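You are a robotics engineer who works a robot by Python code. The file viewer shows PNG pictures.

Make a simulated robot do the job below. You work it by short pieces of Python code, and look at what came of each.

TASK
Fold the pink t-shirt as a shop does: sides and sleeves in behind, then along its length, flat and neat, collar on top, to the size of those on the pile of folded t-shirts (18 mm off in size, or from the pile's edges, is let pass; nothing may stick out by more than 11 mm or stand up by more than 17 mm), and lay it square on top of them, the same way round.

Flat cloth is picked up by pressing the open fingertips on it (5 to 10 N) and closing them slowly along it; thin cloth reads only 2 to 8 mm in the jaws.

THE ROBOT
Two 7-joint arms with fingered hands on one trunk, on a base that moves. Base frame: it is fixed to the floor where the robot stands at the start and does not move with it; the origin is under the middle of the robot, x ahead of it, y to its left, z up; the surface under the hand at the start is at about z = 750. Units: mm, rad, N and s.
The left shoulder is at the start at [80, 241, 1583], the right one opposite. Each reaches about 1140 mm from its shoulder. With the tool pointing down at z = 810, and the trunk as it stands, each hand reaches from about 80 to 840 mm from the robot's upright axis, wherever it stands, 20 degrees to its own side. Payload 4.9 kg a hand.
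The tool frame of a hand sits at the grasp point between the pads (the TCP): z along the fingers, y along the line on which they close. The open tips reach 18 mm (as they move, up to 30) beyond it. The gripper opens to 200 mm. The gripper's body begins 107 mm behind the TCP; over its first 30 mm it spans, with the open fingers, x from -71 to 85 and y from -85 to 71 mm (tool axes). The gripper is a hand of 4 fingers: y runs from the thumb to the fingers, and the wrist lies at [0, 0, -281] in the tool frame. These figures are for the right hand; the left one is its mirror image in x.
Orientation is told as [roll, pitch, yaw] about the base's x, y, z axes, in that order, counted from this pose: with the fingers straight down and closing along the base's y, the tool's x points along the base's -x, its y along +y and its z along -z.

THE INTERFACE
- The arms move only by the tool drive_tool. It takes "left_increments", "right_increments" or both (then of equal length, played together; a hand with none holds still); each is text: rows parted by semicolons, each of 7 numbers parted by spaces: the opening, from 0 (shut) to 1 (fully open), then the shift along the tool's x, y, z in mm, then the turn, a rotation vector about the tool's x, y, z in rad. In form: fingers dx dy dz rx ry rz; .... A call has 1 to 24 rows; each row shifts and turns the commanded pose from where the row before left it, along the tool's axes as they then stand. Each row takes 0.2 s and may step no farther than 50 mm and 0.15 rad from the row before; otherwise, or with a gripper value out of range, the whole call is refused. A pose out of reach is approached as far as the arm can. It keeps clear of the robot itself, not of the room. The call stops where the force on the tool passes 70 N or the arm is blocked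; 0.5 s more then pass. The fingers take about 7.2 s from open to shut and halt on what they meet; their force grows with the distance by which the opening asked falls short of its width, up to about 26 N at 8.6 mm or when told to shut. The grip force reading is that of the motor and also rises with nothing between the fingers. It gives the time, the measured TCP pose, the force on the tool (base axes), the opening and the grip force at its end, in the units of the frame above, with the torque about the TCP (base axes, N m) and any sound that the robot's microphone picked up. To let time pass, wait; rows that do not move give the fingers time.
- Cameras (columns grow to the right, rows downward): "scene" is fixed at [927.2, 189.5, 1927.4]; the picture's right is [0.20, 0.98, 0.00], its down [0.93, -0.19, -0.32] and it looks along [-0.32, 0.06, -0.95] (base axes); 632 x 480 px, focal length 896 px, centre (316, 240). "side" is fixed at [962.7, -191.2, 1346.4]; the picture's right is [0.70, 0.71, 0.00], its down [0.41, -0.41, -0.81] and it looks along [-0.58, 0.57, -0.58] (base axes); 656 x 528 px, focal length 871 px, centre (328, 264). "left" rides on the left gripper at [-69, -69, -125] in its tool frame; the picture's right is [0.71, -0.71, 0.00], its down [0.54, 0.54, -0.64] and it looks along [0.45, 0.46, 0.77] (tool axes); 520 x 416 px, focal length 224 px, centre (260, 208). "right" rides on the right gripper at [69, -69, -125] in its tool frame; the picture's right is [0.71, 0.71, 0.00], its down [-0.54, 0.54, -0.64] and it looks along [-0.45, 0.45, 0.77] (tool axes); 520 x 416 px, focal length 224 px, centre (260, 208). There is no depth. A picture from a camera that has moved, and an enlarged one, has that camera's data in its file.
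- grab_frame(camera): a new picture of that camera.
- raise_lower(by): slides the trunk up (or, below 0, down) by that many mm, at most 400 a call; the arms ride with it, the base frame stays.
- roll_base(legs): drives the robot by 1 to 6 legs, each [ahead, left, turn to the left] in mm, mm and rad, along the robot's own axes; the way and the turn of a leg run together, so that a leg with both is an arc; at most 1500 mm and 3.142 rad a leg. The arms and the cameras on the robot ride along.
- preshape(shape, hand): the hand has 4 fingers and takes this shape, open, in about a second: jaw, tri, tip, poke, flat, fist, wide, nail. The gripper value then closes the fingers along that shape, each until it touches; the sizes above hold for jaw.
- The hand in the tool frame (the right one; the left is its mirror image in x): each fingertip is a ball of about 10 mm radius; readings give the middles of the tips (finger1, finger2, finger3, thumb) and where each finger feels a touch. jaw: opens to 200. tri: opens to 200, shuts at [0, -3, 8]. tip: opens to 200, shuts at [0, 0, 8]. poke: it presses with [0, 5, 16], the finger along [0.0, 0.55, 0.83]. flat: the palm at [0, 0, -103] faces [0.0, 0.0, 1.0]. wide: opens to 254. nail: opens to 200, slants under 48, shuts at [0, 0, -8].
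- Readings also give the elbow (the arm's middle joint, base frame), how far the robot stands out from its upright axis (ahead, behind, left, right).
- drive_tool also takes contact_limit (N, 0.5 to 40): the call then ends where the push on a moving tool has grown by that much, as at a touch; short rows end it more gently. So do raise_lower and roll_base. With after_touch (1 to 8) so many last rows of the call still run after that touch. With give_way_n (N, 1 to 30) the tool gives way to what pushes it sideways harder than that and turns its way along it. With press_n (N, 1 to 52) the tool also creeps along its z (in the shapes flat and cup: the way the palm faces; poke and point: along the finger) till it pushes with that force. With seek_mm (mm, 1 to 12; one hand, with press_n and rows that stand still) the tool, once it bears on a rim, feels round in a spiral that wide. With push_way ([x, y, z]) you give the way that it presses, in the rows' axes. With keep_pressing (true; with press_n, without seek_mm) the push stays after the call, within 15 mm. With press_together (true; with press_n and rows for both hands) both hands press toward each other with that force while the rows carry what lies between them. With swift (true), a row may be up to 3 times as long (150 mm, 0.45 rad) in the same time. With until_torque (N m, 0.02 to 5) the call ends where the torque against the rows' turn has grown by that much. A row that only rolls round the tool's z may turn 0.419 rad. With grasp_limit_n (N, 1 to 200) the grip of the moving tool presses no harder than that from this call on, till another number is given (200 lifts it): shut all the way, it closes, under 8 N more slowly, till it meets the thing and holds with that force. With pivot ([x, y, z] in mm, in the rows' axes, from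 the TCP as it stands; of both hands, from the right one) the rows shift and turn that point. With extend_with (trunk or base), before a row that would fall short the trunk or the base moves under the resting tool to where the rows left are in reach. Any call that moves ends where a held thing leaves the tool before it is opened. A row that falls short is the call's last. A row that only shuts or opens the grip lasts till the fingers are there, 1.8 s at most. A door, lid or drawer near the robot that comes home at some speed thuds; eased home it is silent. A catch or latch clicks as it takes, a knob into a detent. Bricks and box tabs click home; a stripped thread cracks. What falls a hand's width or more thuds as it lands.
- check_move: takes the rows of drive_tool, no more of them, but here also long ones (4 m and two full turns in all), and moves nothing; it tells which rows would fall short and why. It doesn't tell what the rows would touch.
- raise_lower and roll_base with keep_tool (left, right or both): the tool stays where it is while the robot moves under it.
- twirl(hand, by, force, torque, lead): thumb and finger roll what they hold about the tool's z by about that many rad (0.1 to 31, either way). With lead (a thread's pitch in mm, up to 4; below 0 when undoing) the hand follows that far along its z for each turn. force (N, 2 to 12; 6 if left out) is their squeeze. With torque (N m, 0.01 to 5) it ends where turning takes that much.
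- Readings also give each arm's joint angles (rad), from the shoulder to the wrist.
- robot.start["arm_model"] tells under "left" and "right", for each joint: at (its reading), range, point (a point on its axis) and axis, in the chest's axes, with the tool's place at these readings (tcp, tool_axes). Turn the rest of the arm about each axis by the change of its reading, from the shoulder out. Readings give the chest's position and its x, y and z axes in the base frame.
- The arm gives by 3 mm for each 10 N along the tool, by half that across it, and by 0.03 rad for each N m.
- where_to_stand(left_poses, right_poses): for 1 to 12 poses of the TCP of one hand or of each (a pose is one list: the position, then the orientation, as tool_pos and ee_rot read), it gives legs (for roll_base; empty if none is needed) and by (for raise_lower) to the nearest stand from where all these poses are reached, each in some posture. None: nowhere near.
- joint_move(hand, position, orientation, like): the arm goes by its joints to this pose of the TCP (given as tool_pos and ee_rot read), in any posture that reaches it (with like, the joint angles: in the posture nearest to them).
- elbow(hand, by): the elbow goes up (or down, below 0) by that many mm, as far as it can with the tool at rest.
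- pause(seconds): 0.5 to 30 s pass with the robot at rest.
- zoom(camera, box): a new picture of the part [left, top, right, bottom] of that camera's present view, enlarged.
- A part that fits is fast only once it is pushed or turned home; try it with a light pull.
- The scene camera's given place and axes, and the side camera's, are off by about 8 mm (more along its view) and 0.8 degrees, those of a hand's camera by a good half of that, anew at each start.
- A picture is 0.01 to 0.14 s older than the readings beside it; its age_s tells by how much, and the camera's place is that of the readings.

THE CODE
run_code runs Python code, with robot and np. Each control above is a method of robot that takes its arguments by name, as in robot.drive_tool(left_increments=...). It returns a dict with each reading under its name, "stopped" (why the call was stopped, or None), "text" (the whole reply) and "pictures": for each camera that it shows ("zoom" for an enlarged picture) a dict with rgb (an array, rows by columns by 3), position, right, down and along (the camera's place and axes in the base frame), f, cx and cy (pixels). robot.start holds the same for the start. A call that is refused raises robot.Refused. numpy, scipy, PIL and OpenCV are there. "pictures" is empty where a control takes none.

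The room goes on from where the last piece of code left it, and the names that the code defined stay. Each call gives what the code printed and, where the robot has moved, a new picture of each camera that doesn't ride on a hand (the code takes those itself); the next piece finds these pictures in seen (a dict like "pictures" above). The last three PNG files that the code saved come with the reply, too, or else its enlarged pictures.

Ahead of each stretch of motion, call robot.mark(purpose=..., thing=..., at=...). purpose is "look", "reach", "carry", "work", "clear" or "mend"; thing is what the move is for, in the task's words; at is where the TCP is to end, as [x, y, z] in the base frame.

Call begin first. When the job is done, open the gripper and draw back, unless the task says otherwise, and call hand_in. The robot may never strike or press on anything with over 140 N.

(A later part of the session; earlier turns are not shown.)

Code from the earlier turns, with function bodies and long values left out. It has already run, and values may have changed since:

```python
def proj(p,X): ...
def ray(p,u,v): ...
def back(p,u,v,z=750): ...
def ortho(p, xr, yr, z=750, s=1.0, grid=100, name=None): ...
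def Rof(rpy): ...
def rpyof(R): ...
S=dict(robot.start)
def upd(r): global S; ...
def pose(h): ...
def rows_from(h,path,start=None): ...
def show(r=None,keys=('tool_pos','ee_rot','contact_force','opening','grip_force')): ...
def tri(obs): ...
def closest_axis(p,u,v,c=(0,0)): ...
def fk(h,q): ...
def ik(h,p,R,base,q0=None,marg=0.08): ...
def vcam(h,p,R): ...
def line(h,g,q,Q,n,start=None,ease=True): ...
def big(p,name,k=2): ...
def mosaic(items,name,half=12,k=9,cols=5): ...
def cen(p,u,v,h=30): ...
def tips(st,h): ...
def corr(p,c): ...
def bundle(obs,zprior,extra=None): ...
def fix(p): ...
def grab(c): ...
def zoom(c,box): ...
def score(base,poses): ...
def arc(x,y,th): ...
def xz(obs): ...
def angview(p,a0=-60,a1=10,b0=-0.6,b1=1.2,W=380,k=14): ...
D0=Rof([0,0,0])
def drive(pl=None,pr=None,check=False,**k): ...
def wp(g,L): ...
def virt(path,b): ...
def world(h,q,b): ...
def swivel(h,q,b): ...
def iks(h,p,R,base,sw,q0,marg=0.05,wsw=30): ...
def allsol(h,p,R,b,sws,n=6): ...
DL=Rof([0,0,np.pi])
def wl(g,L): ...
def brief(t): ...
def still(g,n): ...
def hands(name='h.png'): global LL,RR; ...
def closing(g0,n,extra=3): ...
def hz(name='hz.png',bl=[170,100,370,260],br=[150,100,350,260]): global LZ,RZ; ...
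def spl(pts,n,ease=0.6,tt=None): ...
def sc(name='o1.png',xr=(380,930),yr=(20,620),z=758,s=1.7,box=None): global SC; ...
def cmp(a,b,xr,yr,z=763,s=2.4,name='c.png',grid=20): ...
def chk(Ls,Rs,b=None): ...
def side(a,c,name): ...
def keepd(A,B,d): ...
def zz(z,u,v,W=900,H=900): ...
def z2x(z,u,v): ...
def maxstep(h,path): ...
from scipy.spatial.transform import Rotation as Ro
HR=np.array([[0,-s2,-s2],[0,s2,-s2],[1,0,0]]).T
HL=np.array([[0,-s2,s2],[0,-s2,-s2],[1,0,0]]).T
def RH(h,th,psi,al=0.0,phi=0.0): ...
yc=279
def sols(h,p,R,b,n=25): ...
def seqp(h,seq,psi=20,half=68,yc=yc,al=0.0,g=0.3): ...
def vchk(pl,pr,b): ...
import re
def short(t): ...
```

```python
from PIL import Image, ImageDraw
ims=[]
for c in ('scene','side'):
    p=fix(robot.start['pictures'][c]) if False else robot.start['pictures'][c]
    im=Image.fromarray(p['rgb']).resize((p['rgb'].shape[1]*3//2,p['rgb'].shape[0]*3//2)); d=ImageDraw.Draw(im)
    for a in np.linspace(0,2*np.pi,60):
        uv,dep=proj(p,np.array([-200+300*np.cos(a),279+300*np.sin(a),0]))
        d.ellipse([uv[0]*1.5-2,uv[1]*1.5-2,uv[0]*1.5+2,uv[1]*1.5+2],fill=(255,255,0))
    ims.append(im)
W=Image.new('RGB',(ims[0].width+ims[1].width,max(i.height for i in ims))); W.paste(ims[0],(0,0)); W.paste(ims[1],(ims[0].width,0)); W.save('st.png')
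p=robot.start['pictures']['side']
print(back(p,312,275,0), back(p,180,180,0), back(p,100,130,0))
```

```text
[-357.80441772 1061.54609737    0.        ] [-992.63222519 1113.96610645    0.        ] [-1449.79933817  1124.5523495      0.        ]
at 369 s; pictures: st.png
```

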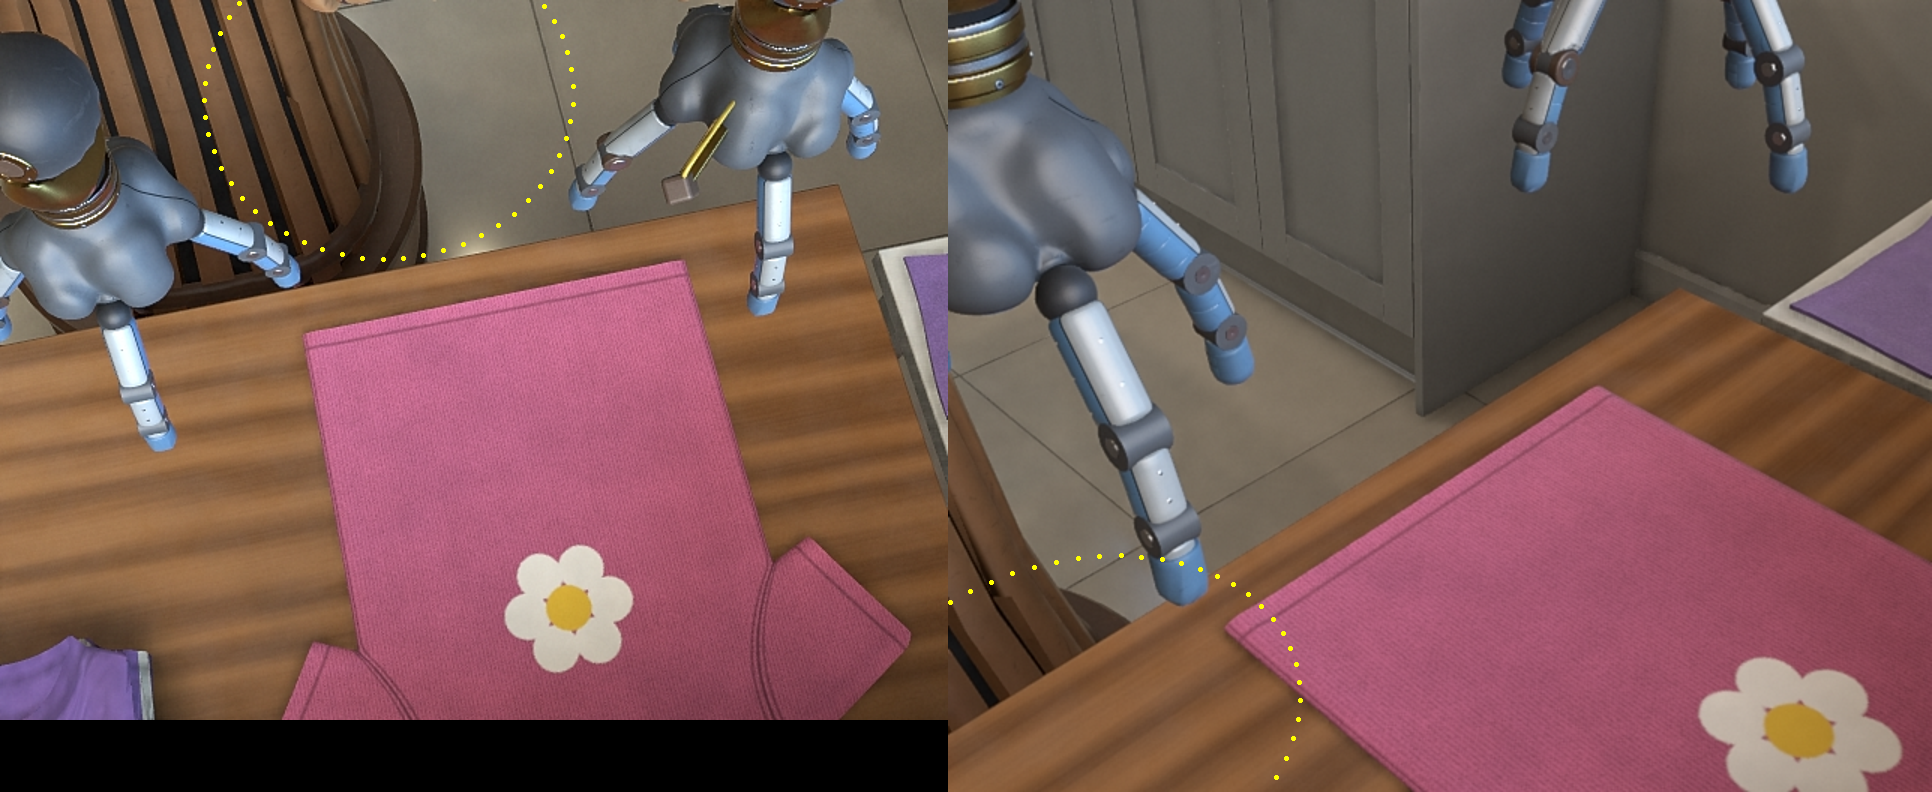

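```python
robot.mark(purpose='work',thing='pink t-shirt (slide the hem over the table edge)',at=[427,286,772])
ql=spl([[491.7,283.5,795.3],[500,284,783],[503,284,772]],4,0.4)+[[503,284,772]]+spl([[503,284,772],[465,285,772],[427,286,772]],10,0.6) if isinstance(spl([[0,0,0],[1,1,1],[2,2,2]],2),list) else None
if ql is None:
    ql=list(spl([[491.7,283.5,795.3],[500,284,783],[503,284,772]],4,0.4))+[np.array([503,284,772.])]+list(spl([[503,284,772],[465,285,772],[427,286,772]],10,0.6))
pl=wl(0.55,ql)
pr=wp(0.26,spl([[770.3,170.5,880.8],[650,70,885],[470,30,880]],15,0.6))
print(maxstep('left',pl),maxstep('right',pr), short(drive(pl,pr,check=True)))
r=drive(pl,pr)
show(); hands('h.png')
sc('cur.png',(340,900),(100,500),762,2.0)
```

```text
[9.792e+00 2.000e-03] [2.8151e+01 3.0000e-03] every row is in reach
t 372.5 stopped None base [97.4, 306.7, 0.374] chest [104.7, 301.0, 1408.6]
left tool_pos=[427.7, 285.3, 772.2] ee_rot=[0.002, 0.002, 3.142] contact_force=[0.5, -1.8, 4.6] opening=109.4 grip_force=0.1
right tool_pos=[470.2, 29.3, 881.1] ee_rot=[-0.002, 0.002, -0.002] contact_force=[-1.6, -0.6, -0.3] opening=53.0 grip_force=0.0
at 373 s; pictures: scene, side, h.png, cur.png
```

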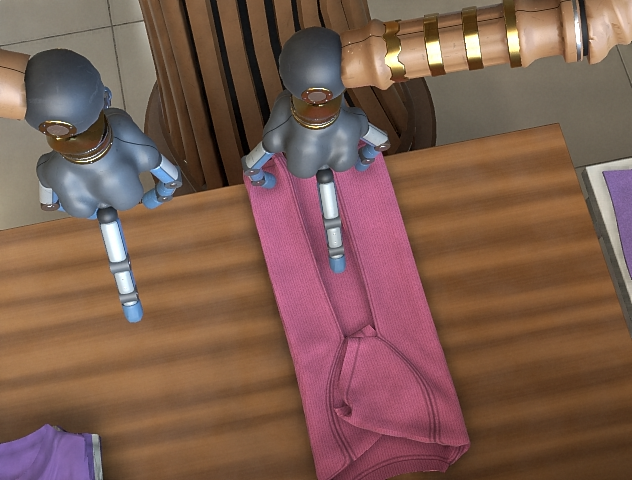

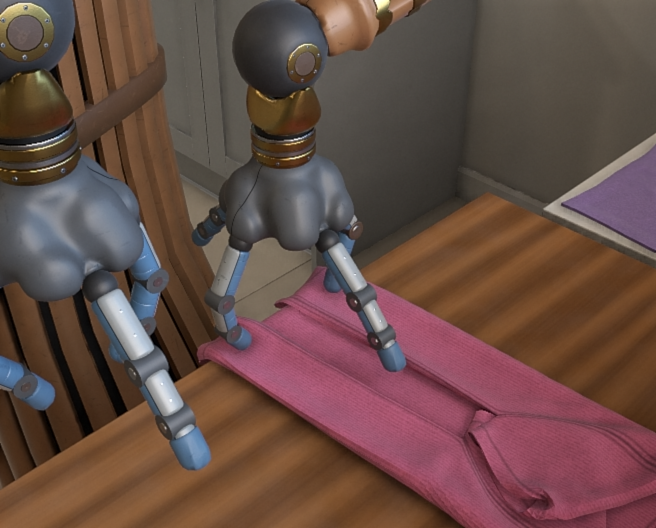

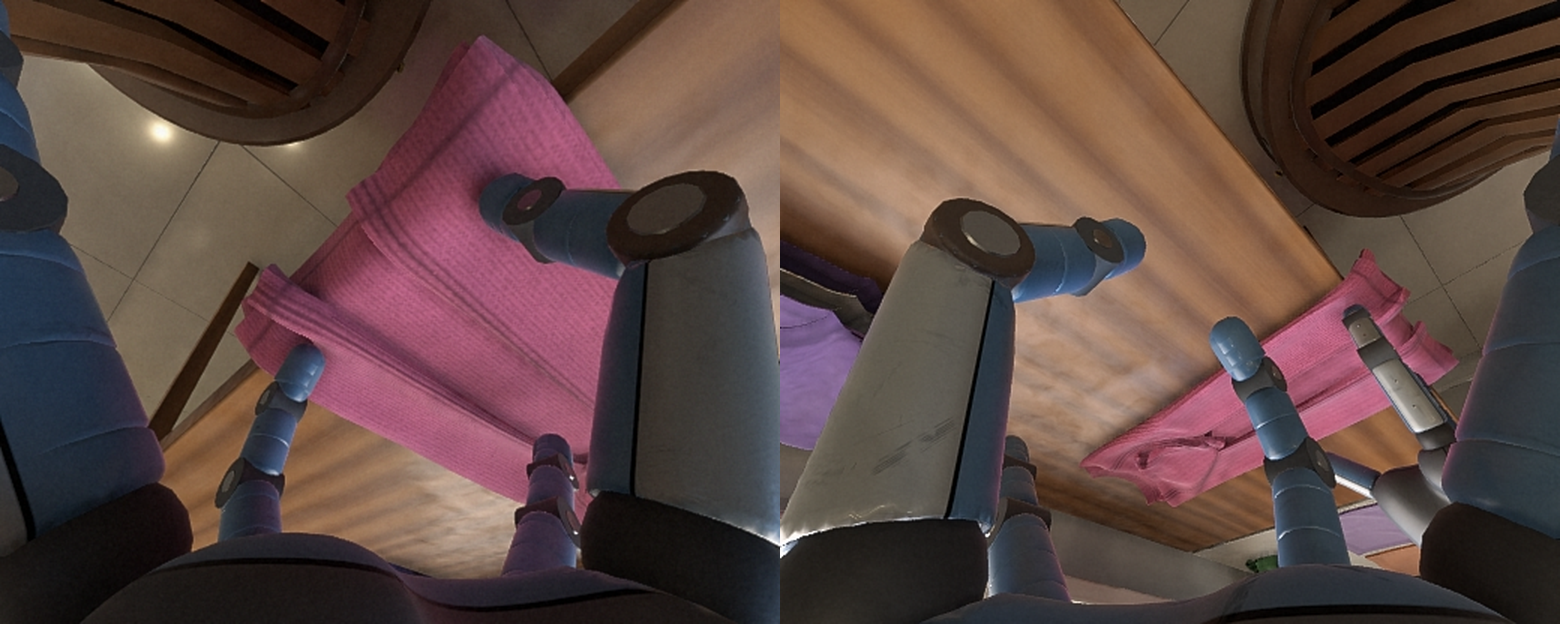

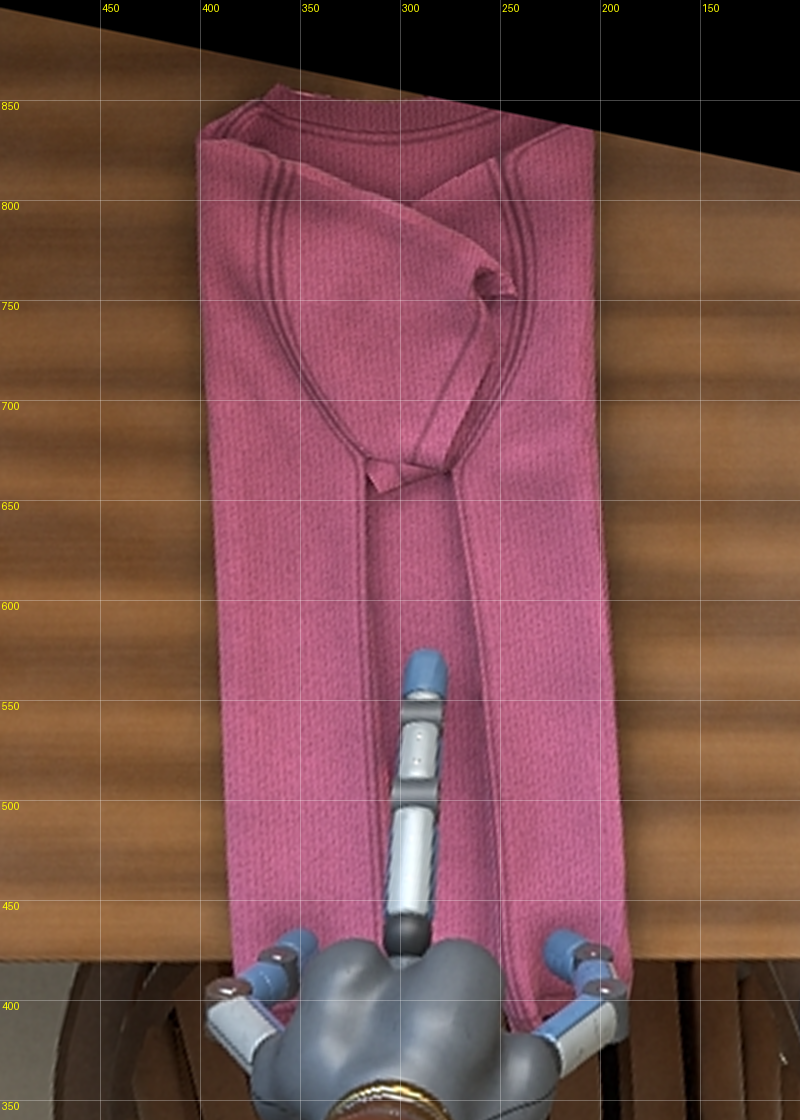

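```python
robot.mark(purpose='reach',thing='pink t-shirt hem',at=[420,380,865])
pl=wl(0.4,spl([[427.7,285.3,772.2],[427,288,805],[424,330,850],[420,380,865]],7,0.5))
pl=[(g,p,R) for (g,(_,p,R)) in zip([0.55,0.55,0.52,0.49,0.46,0.43,0.4],pl)]
pr=wp(0.3,spl([[470.2,29.3,881.1],[450,75,874],[425,130,865]],7,0.5))
r=drive(pl,pr)
leg=arc(-195,284,0.0); print(leg)
r=upd(robot.roll_base(legs=[leg],keep_tool='both')); show()
r=upd(robot.raise_lower(by=-80,keep_tool='both')); show()
hands('h.png')
```

```text
[-293.2286158944713, 32.24401767850723, -0.374]
t 380.8 stopped None base [-194.8, 274.7, 0.007] chest [-186.3, 275.6, 1409.4]
left tool_pos=[425.3, 291.0, 806.3] ee_rot=[-0.002, 0.0, -3.138] contact_force=[-0.8, -0.5, -0.1] opening=110.0 grip_force=0.1
right tool_pos=[463.8, 49.1, 876.1] ee_rot=[0.003, 0.007, 0.007] contact_force=[-1.6, 0.3, -0.5] opening=60.8 grip_force=0.1
t 382.6 stopped None base [-194.8, 274.8, 0.007] chest [-186.6, 275.6, 1329.1]
left tool_pos=[425.5, 291.1, 807.3] ee_rot=[-0.002, 0.002, -3.138] contact_force=[0.4, -1.3, -0.2] opening=110.0 grip_force=0.1
right tool_pos=[463.9, 48.7, 876.9] ee_rot=[0.003, 0.005, 0.007] contact_force=[-1.6, 0.7, -0.9] opening=60.8 grip_force=0.1
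at 383 s; pictures: scene, side, h.png
```

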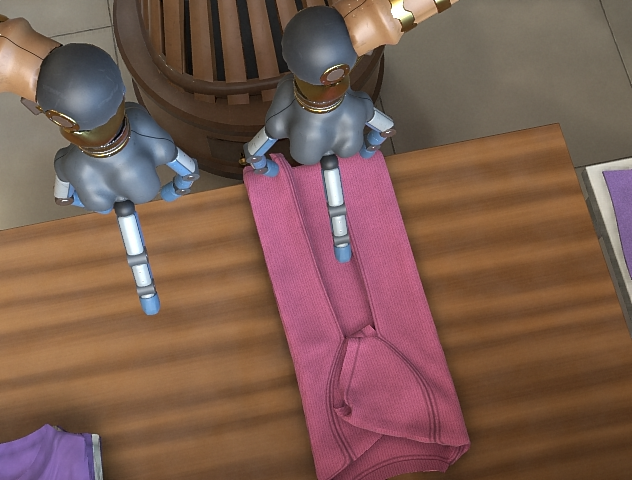

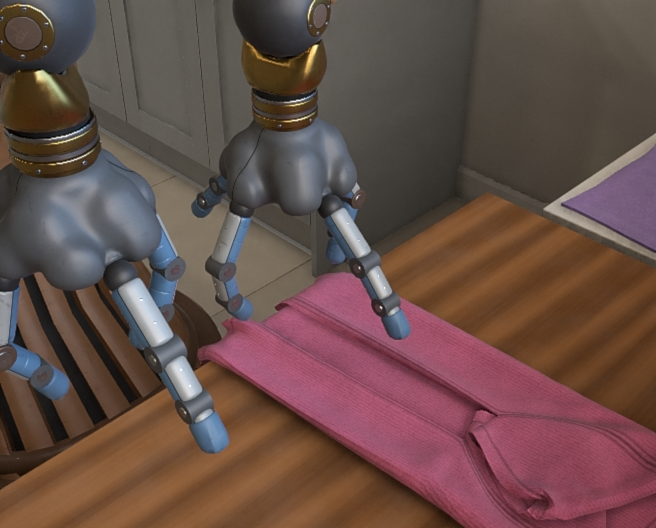

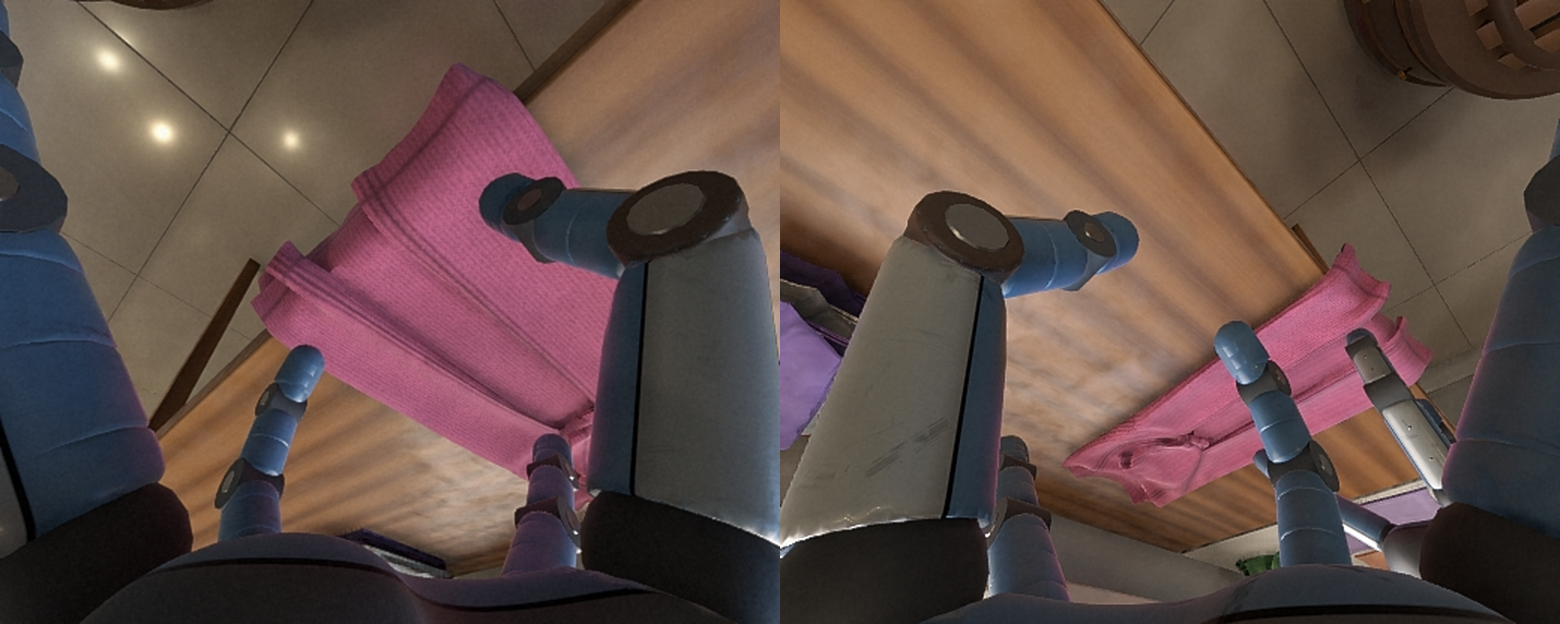

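```python
from scipy.spatial.transform import RotationSpline, Slerp
from scipy.interpolate import PchipInterpolator, CubicSpline
def kpath(h,keys,n,tt=None,ease=0.6,g=None,start=None):
    """keys: list of (g,pos,R) after the present pose"""
    p0,R0=start if start else pose(h)
    g0=g if g is not None else S[h+'_opening']/200.
    P=np.array([p0]+[k[1] for k in keys],float); G=np.array([g0]+[k[0] for k in keys])
    Rs=Ro.from_matrix(np.array([R0]+[k[2] for k in keys]))
    t=np.array(tt,float) if tt is not None else np.linspace(0,1,len(P))
    u=np.arange(1,n+1)/n; u=(1-ease)*u+ease*(3*u**2-2*u**3); u=np.clip(u,0,1)
    fp=PchipInterpolator(t,P); fr=Slerp(t,Rs)
    return [(float(np.clip(np.interp(a,t,G),0,1)),fp(a),fr(a).as_matrix()) for a in u]
rad=np.radians
yc=283
def KH(h,g,x,z,th,half=68,psi=25,al=0.02,yc_=None,phi=0):
    sg=1 if h=='right' else -1
    c=np.array([x,yc if yc_ is None else yc_,z],float)
    return (g,c+Ro.from_euler('z',al).apply([0,-sg*half,0]),RH(h,rad(th),rad(psi),al,rad(phi)))
kl=[KH('left',0.75,400,850,72,100,10,phi=25),KH('left',0.5,345,805,38,90,20,phi=8),KH('left',0.42,335,765,15,70)]
kr=[KH('right',0.75,415,865,72,165,10,phi=25),KH('right',0.5,348,810,38,105,20,phi=8),KH('right',0.42,335,765,15,70)]
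for h,k in (('left',kl),('right',kr)):
    R0=pose(h)[1]
    for a in k:
        print(h,np.round(np.degrees(Ro.from_matrix(R0.T@a[2]).as_rotvec()),0)); R0=a[2]
```

```text
left [-7. 19. 20.]
left [ 7. 34. 25.]
left [10. 19. 17.]
right [-71. -21.  94.]
right [  7. -34. -25.]
right [ 10. -19. -17.]
at 383 s; pictures: none, as the robot has not moved
```

```python
print(np.round(pose('right')[1],2)); print(np.round(kr[0][2],2)); print(np.round(pose('left')[1],2)); print(np.round(kl[0][2],2))
print(np.round(HR,2), np.round(HL,2))
```

```text
[[ 0.12 -0.49  0.86]
 [-0.64  0.63  0.45]
 [-0.76 -0.6  -0.24]]
[[-0.87 -0.39  0.3 ]
 [-0.35  0.92  0.18]
 [-0.35  0.05 -0.94]]
[[-0.12  0.49 -0.86]
 [ 0.64 -0.63 -0.44]
 [-0.76 -0.61 -0.24]]
[[ 0.88 -0.36  0.31]
 [-0.32 -0.93 -0.17]
 [ 0.35  0.05 -0.94]]
[[ 0.    0.    1.  ]
 [-0.71  0.71  0.  ]
 [-0.71 -0.71  0.  ]] [[ 0.    0.    1.  ]
 [-0.71 -0.71  0.  ]
 [ 0.71 -0.71  0.  ]]
at 383 s; pictures: none, as the robot has not moved
```

```python
R0=np.diag([-1.,1.,-1.])
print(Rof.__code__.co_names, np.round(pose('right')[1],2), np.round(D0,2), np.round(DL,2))
import types
used=set()
for nm in ['upd','show','pose','Rof','spl','line','wp','wl','rows_from','drive','brief','chk','virt','keepd','still','closing','arc','grab','zoom','fix','proj','back','tri','z2x','ortho','sc','hands','hz','big','tips','fk','ik','iks','world']:
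    f=globals()[nm]
    def names(c):
        s=set(c.co_names)
        for k_ in c.co_consts:
            if isinstance(k_,types.CodeType): s|=names(k_)
        return s
    used|={n for n in names(f.__code__) if n in globals() and not callable(globals()[n]) and not isinstance(globals()[n],types.ModuleType)}
print(used)
for hh,kk in (('left',kl),('right',kr)):
    Rq=pose(hh)[1]
    for a in kk:
        print(hh,np.round(np.degrees(Ro.from_matrix(Rq.T@a[2]).as_rotvec()),0)); Rq=a[2]
```

```text
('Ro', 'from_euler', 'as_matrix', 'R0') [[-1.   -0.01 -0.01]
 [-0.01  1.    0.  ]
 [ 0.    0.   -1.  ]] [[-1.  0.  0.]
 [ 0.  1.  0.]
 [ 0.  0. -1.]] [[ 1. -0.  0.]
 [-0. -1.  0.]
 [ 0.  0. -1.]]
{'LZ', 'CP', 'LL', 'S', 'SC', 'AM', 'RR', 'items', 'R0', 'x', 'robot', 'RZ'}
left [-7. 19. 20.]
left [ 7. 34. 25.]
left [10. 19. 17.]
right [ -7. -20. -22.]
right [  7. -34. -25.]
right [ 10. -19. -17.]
at 383 s; pictures: none, as the robot has not moved
```

```python
robot.mark(purpose='reach',thing='pink t-shirt hem',at=[335,283,765])
r=upd(robot.preshape(shape='jaw',hand='right'))
r=upd(robot.preshape(shape='jaw',hand='left')); show()
pl=kpath('left',kl,22,[0,0.33,0.7,1],g=1.0); pr=kpath('right',kr,22,[0,0.33,0.7,1],g=1.0)
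print(maxstep('left',pl),maxstep('right',pr)); print(drive(pl,pr,check=True))
# lowest fingertip / table clearance along the way
def jtips(g,p,R):
    r_=10+100*g
    return [p+R@np.array(v) for v in ([r_,0,8],[0,r_,8],[-r_,0,8],[0,-r_,8])]
for i in range(0,22,3):
    print(i,round(pl[i][0],2),np.round(jtips(*pl[i])).astype(int).tolist(), np.round(jtips(*pr[i])).astype(int).tolist())
```

```text
t 384.5 stopped None base [-194.8, 274.8, 0.007] chest [-186.7, 275.7, 1329.2]
left tool_pos=[425.4, 291.0, 806.5] ee_rot=[-0.002, 0.0, -3.138] contact_force=[0.5, -1.2, -0.3] opening=194.9 grip_force=0.0
right tool_pos=[464.0, 48.8, 876.1] ee_rot=[0.003, 0.007, 0.007] contact_force=[-1.5, 0.8, -1.0] opening=200.1 grip_force=0.0
[16.925  0.119] [18.89   0.119]
left hand would fall short: row 18, 19, 20, 21, 22 (row 18: joint 3 at its end (1 is at the shoulder); short by 5.0 mm and 0.052 rad; another posture of the arm reaches the last pose; with extend_with the robot looks for a place from which the rows are in reach)
right hand would fall short: row 18, 19, 20, 21, 22 (row 18: joint 3 at its end (1 is at the shoulder); short by 5.0 mm and 0.035 rad; another posture of the arm reaches the last pose; with extend_with the robot looks for a place from which the rows are in reach)
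left fingertips at the last pose, as now bent (base frame): [[351.0, 421.0, 679.0], [292.0, 279.0, 697.0], [330.0, 279.0, 847.0], [391.0, 421.0, 829.0]]
right fingertips at the last pose, as now bent (base frame): [[356.0, 146.0, 679.0], [291.0, 285.0, 696.0], [330.0, 287.0, 846.0], [396.0, 147.0, 829.0]]
0 0.98 [[533, 298, 806], [422, 192, 804], [316, 302, 801], [427, 408, 803]] [[353, 50, 866], [458, 162, 869], [570, 57, 870], [465, -54, 867]]
3 0.91 [[517, 328, 838], [405, 241, 828], [319, 353, 811], [432, 440, 821]] [[351, 62, 853], [434, 177, 870], [548, 92, 879], [465, -22, 862]]
6 0.79 [[488, 354, 866], [380, 292, 845], [324, 402, 815], [432, 463, 836]] [[348, 81, 835], [400, 192, 865], [511, 135, 886], [459, 24, 856]]
9 0.67 [[444, 349, 876], [350, 311, 833], [327, 412, 797], [420, 449, 840]] [[343, 106, 807], [363, 207, 844], [458, 174, 886], [438, 72, 850]]
12 0.56 [[389, 340, 857], [321, 321, 797], [325, 408, 766], [393, 427, 826]] [[335, 133, 772], [327, 220, 804], [396, 204, 864], [404, 117, 832]]
15 0.48 [[359, 332, 836], [314, 324, 768], [333, 400, 746], [378, 409, 813]] [[339, 157, 749], [317, 233, 771], [362, 226, 839], [385, 151, 817]]
18 0.44 [[343, 323, 816], [314, 320, 745], [340, 391, 732], [369, 394, 803]] [[344, 174, 733], [316, 244, 746], [345, 242, 817], [374, 172, 804]]
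21 0.42 [[336, 316, 803], [317, 316, 732], [345, 383, 724], [365, 384, 795]] [[349, 183, 724], [318, 249, 732], [337, 250, 803], [369, 184, 795]]
at 384 s; pictures: scene, side
```

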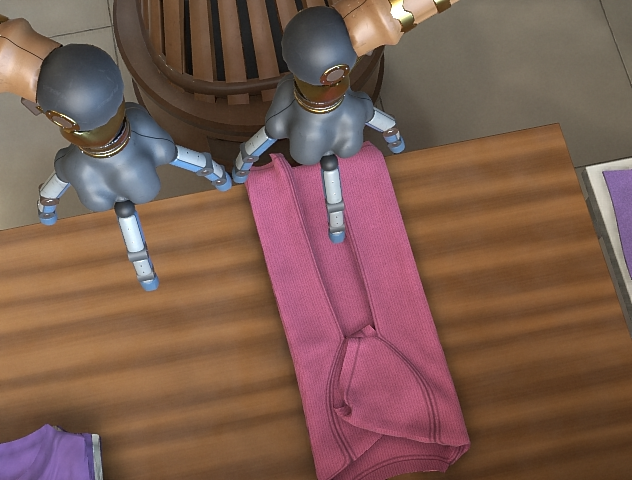

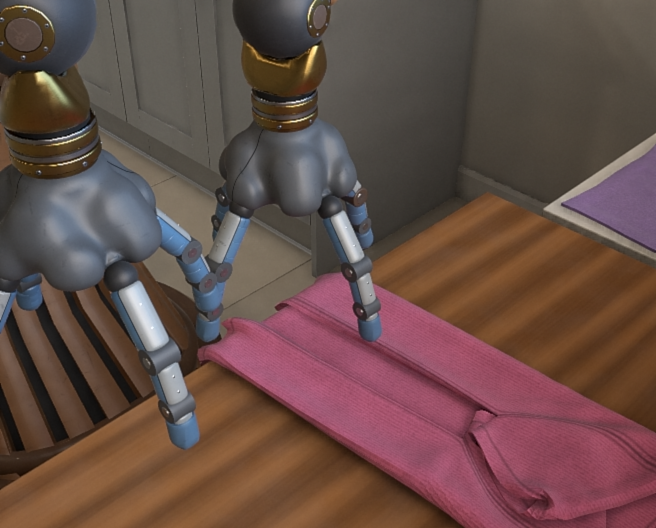

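```python
for xa,th,psi,dcz in [(345,20,25,0),(345,15,25,0),(345,15,32,0),(345,10,25,-80),(345,15,25,-60),(345,10,25,-160)]:
    out=[]
    P={}
    for hh,hf in (('left',(100,90)),('right',(165,105))):
        kk=[KH(hh,0.75,400 if hh=='left' else 415,855,72,hf[0],10,phi=25),KH(hh,0.5,352,805,40,hf[1],20,phi=8),KH(hh,0.42,xa,765,th,70,psi),KH(hh,0.42,392,758,th,70,psi),KH(hh,0,392,860,40,70,psi),KH(hh,0,385,985,60,70,psi),KH(hh,0,385,985,80,70,psi)]
        P[hh]=kk
    b0=S['robot x, y, heading']
    print(xa,th,psi,dcz,short(vchk(P['left'],P['right'],(b0[0],b0[1],b0[2],1329+dcz)) if dcz else drive(P['left'],P['right'],check=True)))
```

```text
345 20 25 0 left: row 3 (row 3: joint 3 at its end; short by 11.0 mm and 0.105 rad; another posture of the arm reaches the last pose; with extend_with the robot looks for a place from which the rows are in reach) | right: row 3 (row 3: joint 3 at its end; short by 11.0 mm and 0.087 rad
345 15 25 0 left: row 3 (row 3: joint 3 at its end; short by 17.0 mm and 0.192 rad; another posture of the arm reaches the last pose; with extend_with the robot looks for a place from which the rows are in reach) | right: row 3 (row 3: joint 3 at its end; short by 19.0 mm and 0.175 rad
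345 15 32 0 left: row 3 (row 3: joint 3 at its end; short by 15.0 mm and 0.175 rad; another posture of the arm reaches the last pose; with extend_with the robot looks for a place from which the rows are in reach) | right: row 3 (row 3: joint 3 at its end; short by 14.0 mm and 0.14 rad
345 10 25 -80 left: row 3 (row 3: joint 3 at its end; short by 10.0 mm and 0.122 rad; another posture of the arm reaches the last pose; with extend_with the robot looks for a place from which the rows are in reach) | right: row 3 (row 3: joint 3 at its end; short by 10.0 mm and 0.105 rad
345 15 25 -60 left: row 3 (row 3: joint 3 at its end; short by 7.0 mm and 0.07 rad; another posture of the arm reaches the last pose; with extend_with the robot looks for a place from which the rows are in reach) | right: row 3 (row 3: joint 3 at its end; short by 7.0 mm and 0.07 rad
345 10 25 -160 every row is in reach
at 384 s; pictures: scene, side
```

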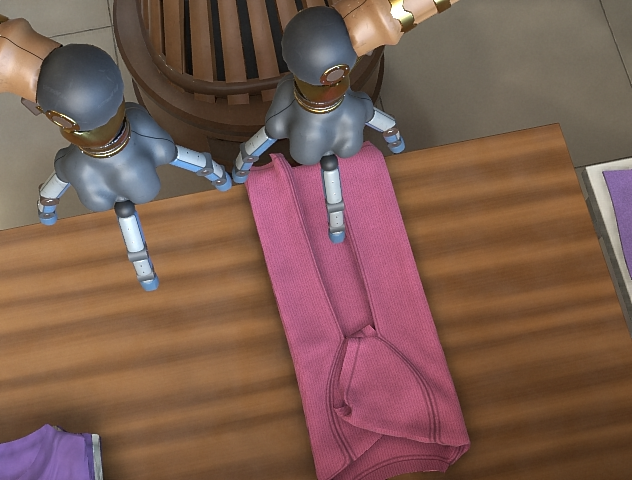

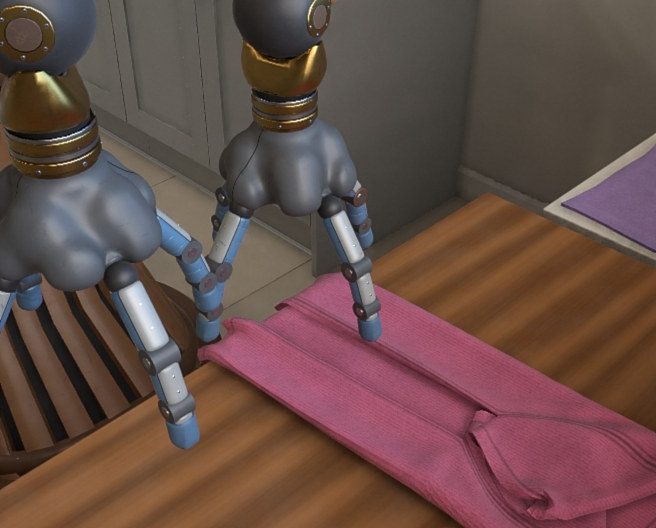

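```python
for dcz,ride in [(-160,120),(-160,170),(-120,170),(-200,170)]:
    P={}
    for hh,hf in (('left',(100,90)),('right',(165,105))):
        kk=[KH(hh,0.75,400 if hh=='left' else 415,855-dcz*0.5,72,hf[0],10,phi=25),KH(hh,0.5,352,805-dcz*0.2,40,hf[1],20,phi=8),KH(hh,0.42,338,765,10,70),KH(hh,0.42,392,758,10,70),KH(hh,0,392,860,40,70),KH(hh,0,375,985,65,70),
            KH(hh,0,560-ride,925,90,70),KH(hh,0,630-ride,860,105,70),KH(hh,0,700-ride,797,122,70),KH(hh,0,740-ride,810,122,70)]
        P[hh]=kk
    print(dcz,ride,short(vchk(P['left'],P['right'],(b0[0],b0[1],b0[2],1329+dcz))))
```

```text
-160 120 left: row 2, 3, 4, 10 (row 2: joint 4 at its end; short by 35.0 mm and 0.227 rad | right: row 2, 3, 10 (row 2: joint 4 at its end; short by 40.0 mm and 0.209 rad
-160 170 left: row 2, 3, 4 (row 2: joint 4 at its end; short by 35.0 mm and 0.227 rad; another posture of the arm reaches the last pose; with extend_with the robot looks for a place from which the rows are in reach) | right: row 2, 3 (row 2: joint 4 at its end; short by 40.0 mm and 0.209 rad; another posture of the arm reaches the last pose; with extend_with the robot looks for a place from which the rows are in reach)
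-120 170 left: row 3 (row 3: joint 3 at its end; short by 8.0 mm and 0.07 rad; another posture of the arm reaches the last pose; with extend_with the robot looks for a place from which the rows are in reach) | right: row 3 (row 3: joint 3 at its end; short by 6.0 mm and 0.052 rad; another posture of the arm reaches the last pose; with extend_with the robot looks for a place from which the rows are in reach)
-200 170 left: row 2, 3, 4, 5 (row 2: joint 4 at its end; short by 48.0 mm and 0.279 rad; another posture of the arm reaches the last pose; with extend_with the robot looks for a place from which the rows are in reach) | right: row 2, 3, 4, 5 (row 2: joint 4 at its end; short by 54.0 mm and 0.279 rad; another posture of the arm reaches the last pose; with extend_with the robot looks for a place from which the rows are in reach)
at 384 s; pictures: scene, side
```

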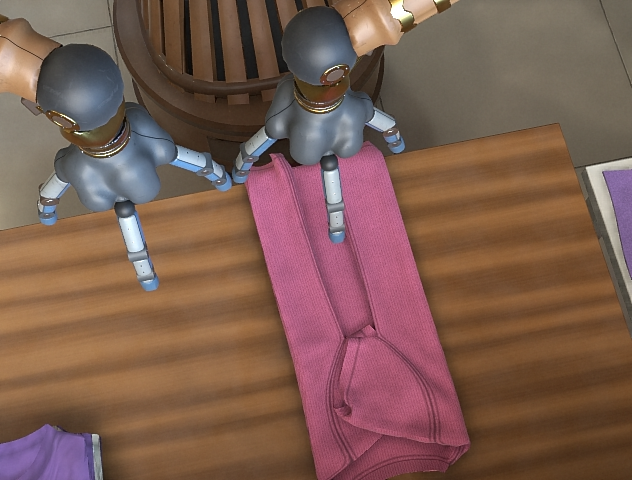

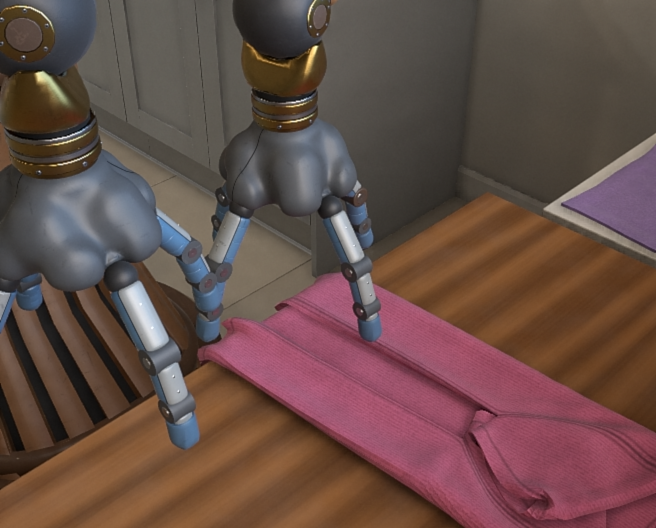

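```python
P={}
for hh,hf in (('left',(100,90)),('right',(165,105))):
    kk=[KH(hh,0.75,400 if hh=='left' else 415,855,72,hf[0],10,phi=25),KH(hh,0.5,354,808,42,hf[1],20,phi=8),KH(hh,0.42,347,763,22,70)]
    P[hh]=kpath(hh,kk,22,[0,0.33,0.7,1],g=1.0)
t=drive(P['left'],P['right'],check=True); print(short(t))
if 'every row' in t:
    r=drive(P['left'],P['right']); show(); hands('h.png'); print(S['left_joint angles'],S['right_joint angles'])
```

```text
left: row 21, 22 (row 21: joint 3 at its end; short by 4.0 mm and 0.035 rad; another posture of the arm reaches the last pose; with extend_with the robot looks for a place from which the rows are in reach) | right: row 22 (row 22: joint 3 at its end; short by 4.0 mm and 0.035 rad; another posture of the arm reaches the last pose; with extend_with the robot looks for a place from which the rows are in reach)
at 384 s; pictures: scene, side
```

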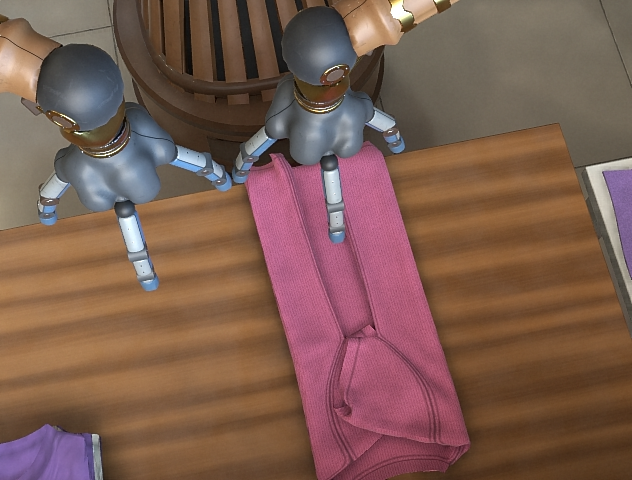

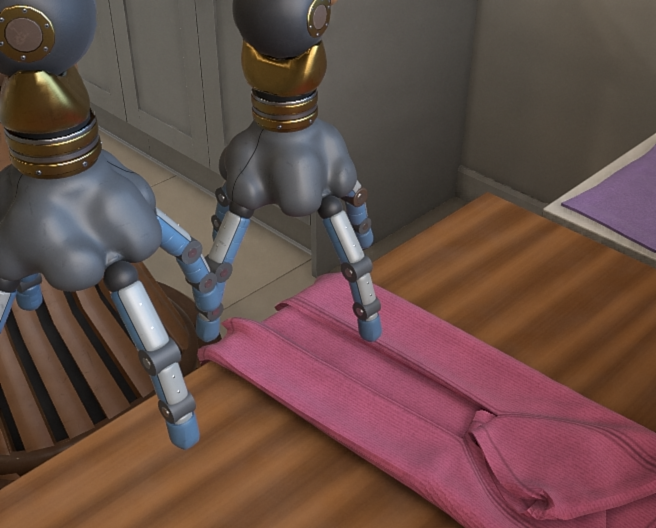

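```python
dx_,dz_=50,90
P={};Q={}
for hh,hf in (('left',(105,85)),('right',(165,100))):
    kk=[KH(hh,0.75,415 if hh=='left' else 435,865,70,hf[0],10,phi=25),KH(hh,0.52,392,872,38,hf[1],20,phi=8),KH(hh,0.42,338+dx_,762+dz_,10,70)]
    P[hh]=kpath(hh,kk,22,[0,0.33,0.7,1],g=1.0)
    Q[hh]=P[hh][::3]+[KH(hh,0.42,338+dx_,762+dz_,10,70)]+[KH(hh,0,x+dx_,z+dz_,th,70) for x,z,th in [(392,758,10),(385,860,35),(350,975,60),(400,985,75),(460,975,90)]]
t=drive(P['left'],P['right'],check=True); print(short(t))
print(short(drive(Q['left'],Q['right'],check=True)))
for i in range(0,22,3):
    print(i,round(P['left'][i][0],2),np.round(jtips(*P['left'][i])).astype(int).tolist(), np.round(jtips(*P['right'][i])).astype(int).tolist())
```

```text
every row is in reach
every row is in reach
0 0.98 [[533, 299, 807], [423, 193, 805], [317, 303, 801], [427, 409, 803]] [[355, 50, 865], [459, 162, 868], [571, 57, 869], [466, -54, 866]]
3 0.91 [[521, 331, 843], [409, 244, 832], [324, 357, 814], [436, 443, 826]] [[358, 62, 848], [441, 176, 865], [555, 92, 876], [472, -22, 858]]
6 0.79 [[499, 359, 881], [391, 297, 857], [336, 407, 825], [444, 468, 850]] [[365, 81, 830], [417, 192, 862], [527, 134, 886], [475, 23, 854]]
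9 0.68 [[468, 351, 903], [375, 314, 858], [352, 415, 821], [445, 453, 866]] [[371, 107, 819], [390, 209, 856], [485, 175, 901], [466, 73, 864]]
12 0.57 [[432, 336, 913], [362, 317, 851], [366, 406, 819], [436, 425, 881]] [[374, 137, 819], [366, 226, 851], [436, 210, 913], [444, 121, 880]]
15 0.49 [[408, 326, 913], [363, 318, 842], [383, 396, 820], [428, 405, 890]] [[388, 160, 820], [364, 238, 842], [409, 231, 913], [432, 154, 890]]
18 0.45 [[393, 320, 901], [368, 317, 828], [395, 388, 816], [420, 391, 889]] [[399, 175, 816], [369, 246, 828], [394, 244, 901], [424, 173, 889]]
21 0.42 [[386, 316, 890], [373, 316, 817], [402, 383, 812], [415, 384, 884]] [[406, 183, 812], [374, 249, 817], [387, 250, 890], [419, 184, 884]]
at 384 s; pictures: scene, side
```

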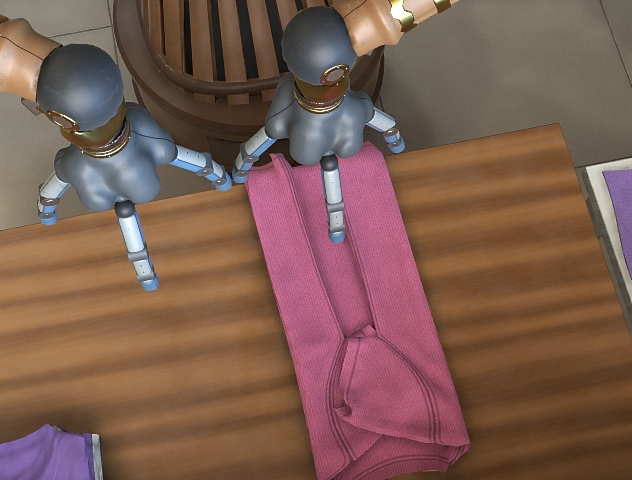

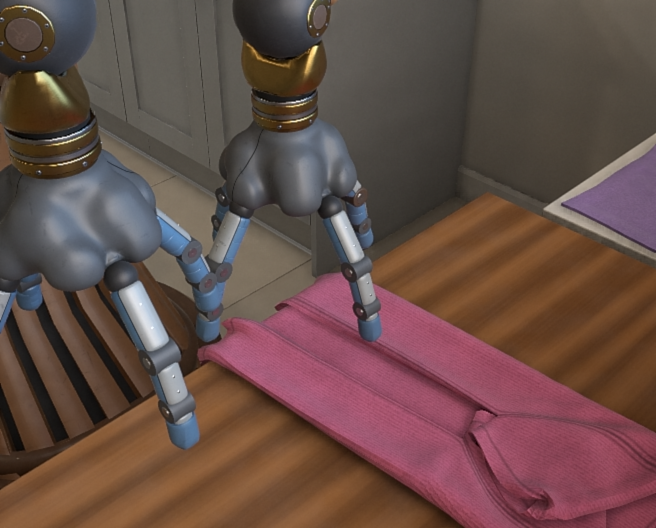

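```python
r=drive(P['left'],P['right']); show()
assert r['stopped'] is None
r=upd(robot.roll_base(legs=[[-50,0,0]])); show()
assert r['stopped'] is None and S['left_tool_pos'][0]<345
r=upd(robot.raise_lower(by=-90)); show()
hands('h.png'); hz()
print(S['left_fingertips'],S['right_fingertips'])
```

```text
t 389.8 stopped None base [-194.8, 274.8, 0.007] chest [-189.4, 276.8, 1329.3]
left tool_pos=[386.1, 353.6, 852.3] ee_rot=[-1.33, 0.846, 1.326] contact_force=[1.9, -0.8, 0.5] opening=84.4 grip_force=0.0
right tool_pos=[389.3, 213.9, 852.2] ee_rot=[-1.325, -0.845, 1.847] contact_force=[-4.7, 2.0, 0.6] opening=84.2 grip_force=0.1
t 391.4 stopped None base [-243.5, 281.3, 0.007] chest [-241.3, 276.4, 1329.3]
left tool_pos=[334.8, 352.1, 852.5] ee_rot=[-1.332, 0.846, 1.325] contact_force=[2.6, -1.7, -1.1] opening=84.4 grip_force=0.1
right tool_pos=[337.8, 212.0, 851.9] ee_rot=[-1.335, -0.843, 1.852] contact_force=[-4.4, 0.8, -1.5] opening=84.2 grip_force=0.1
t 393.0 stopped None base [-243.3, 281.3, 0.007] chest [-240.7, 276.3, 1239.5]
left tool_pos=[335.2, 352.1, 763.1] ee_rot=[-1.332, 0.846, 1.323] contact_force=[1.8, -2.1, 0.9] opening=84.4 grip_force=0.0
right tool_pos=[338.1, 212.0, 762.4] ee_rot=[-1.335, -0.843, 1.853] contact_force=[-4.9, 1.8, 0.0] opening=84.2 grip_force=0.0
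[[-52.2, -0.5, 7.7], [-0.8, 52.1, 8.7], [51.8, 0.4, 8.0], [-0.7, -51.3, 7.5]] [[51.6, 0.1, 8.1], [-0.2, 50.4, 8.1], [-52.5, -0.5, 8.0], [0.0, -51.8, 8.2]]
at 393 s; pictures: scene, side, h.png, hz.png
```

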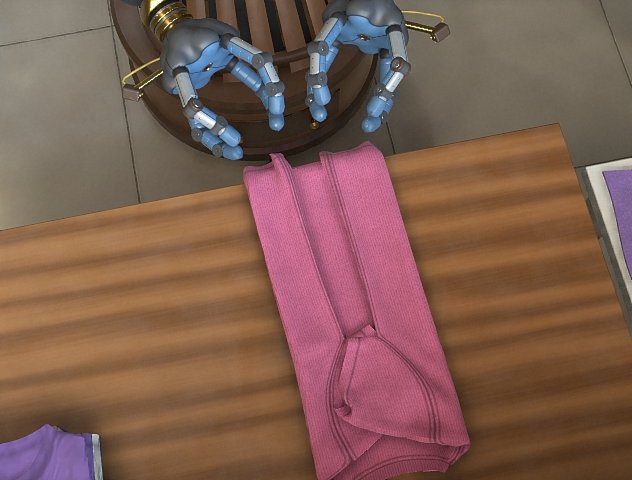

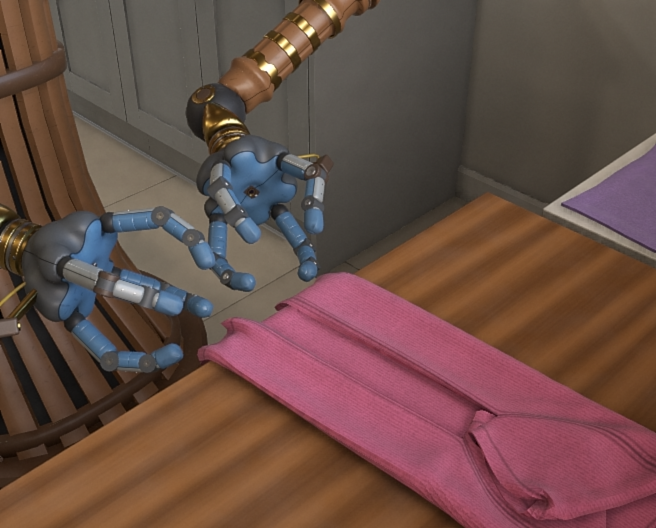

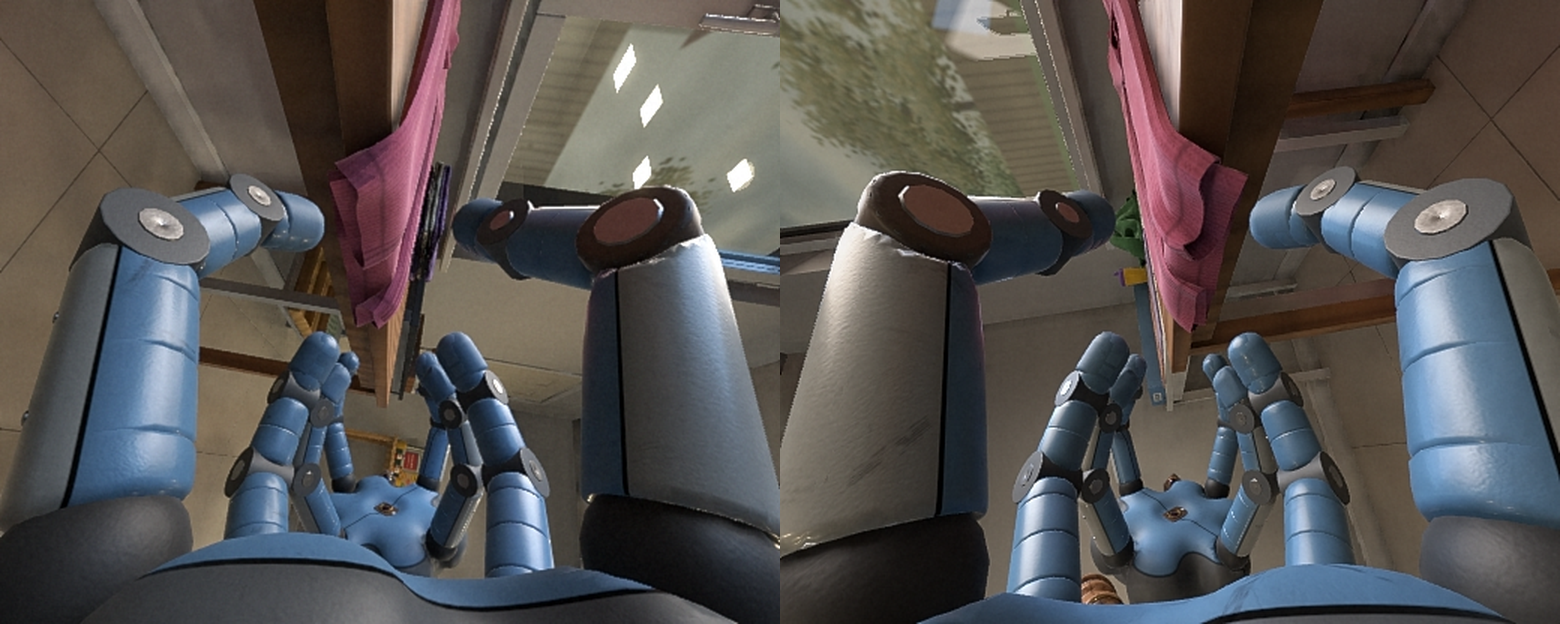

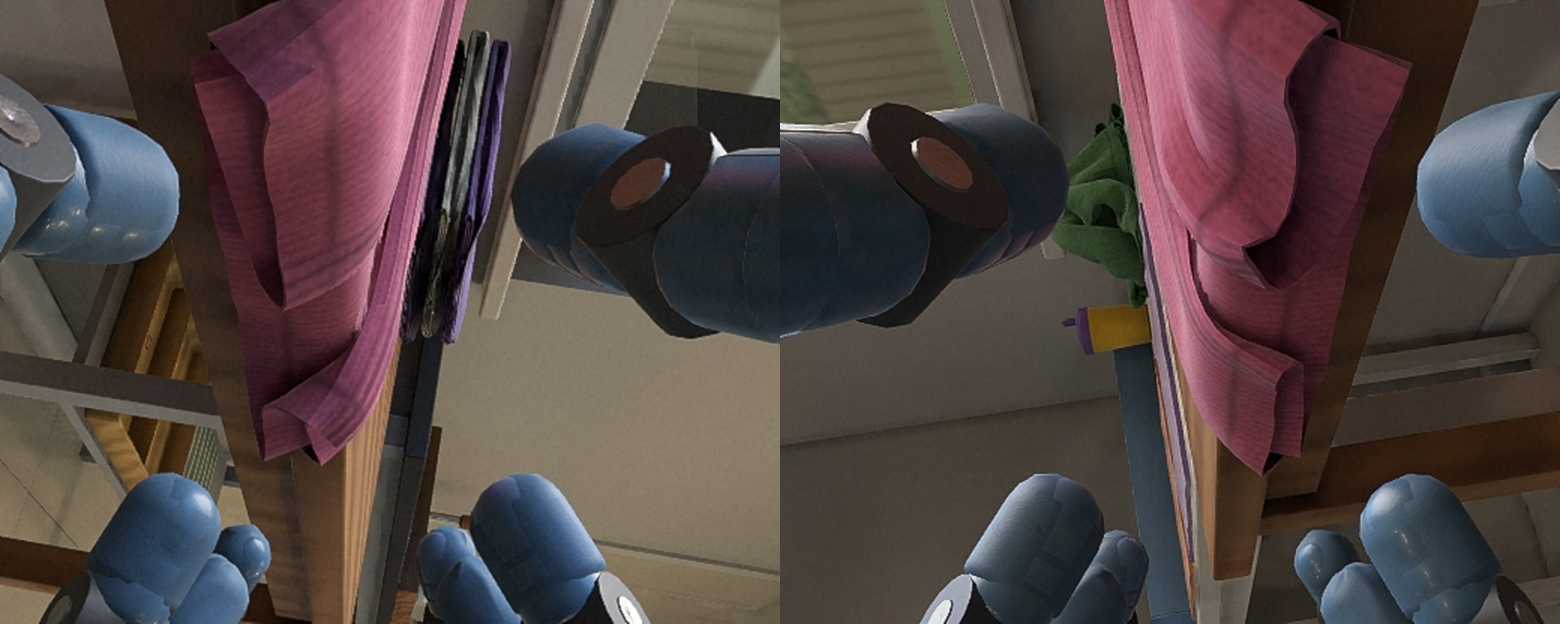

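```python
zl=zoom('left',[180,80,360,224]); big(zl,'zl.png',2)
zr=zoom('right',[160,80,340,224]); big(zr,'zr.png',2)
zs=zoom('side',[180,255,380,415]); big(zs,'zs.png',2)
```

```text
at 393 s; pictures: zl.png, zr.png, zs.png
```

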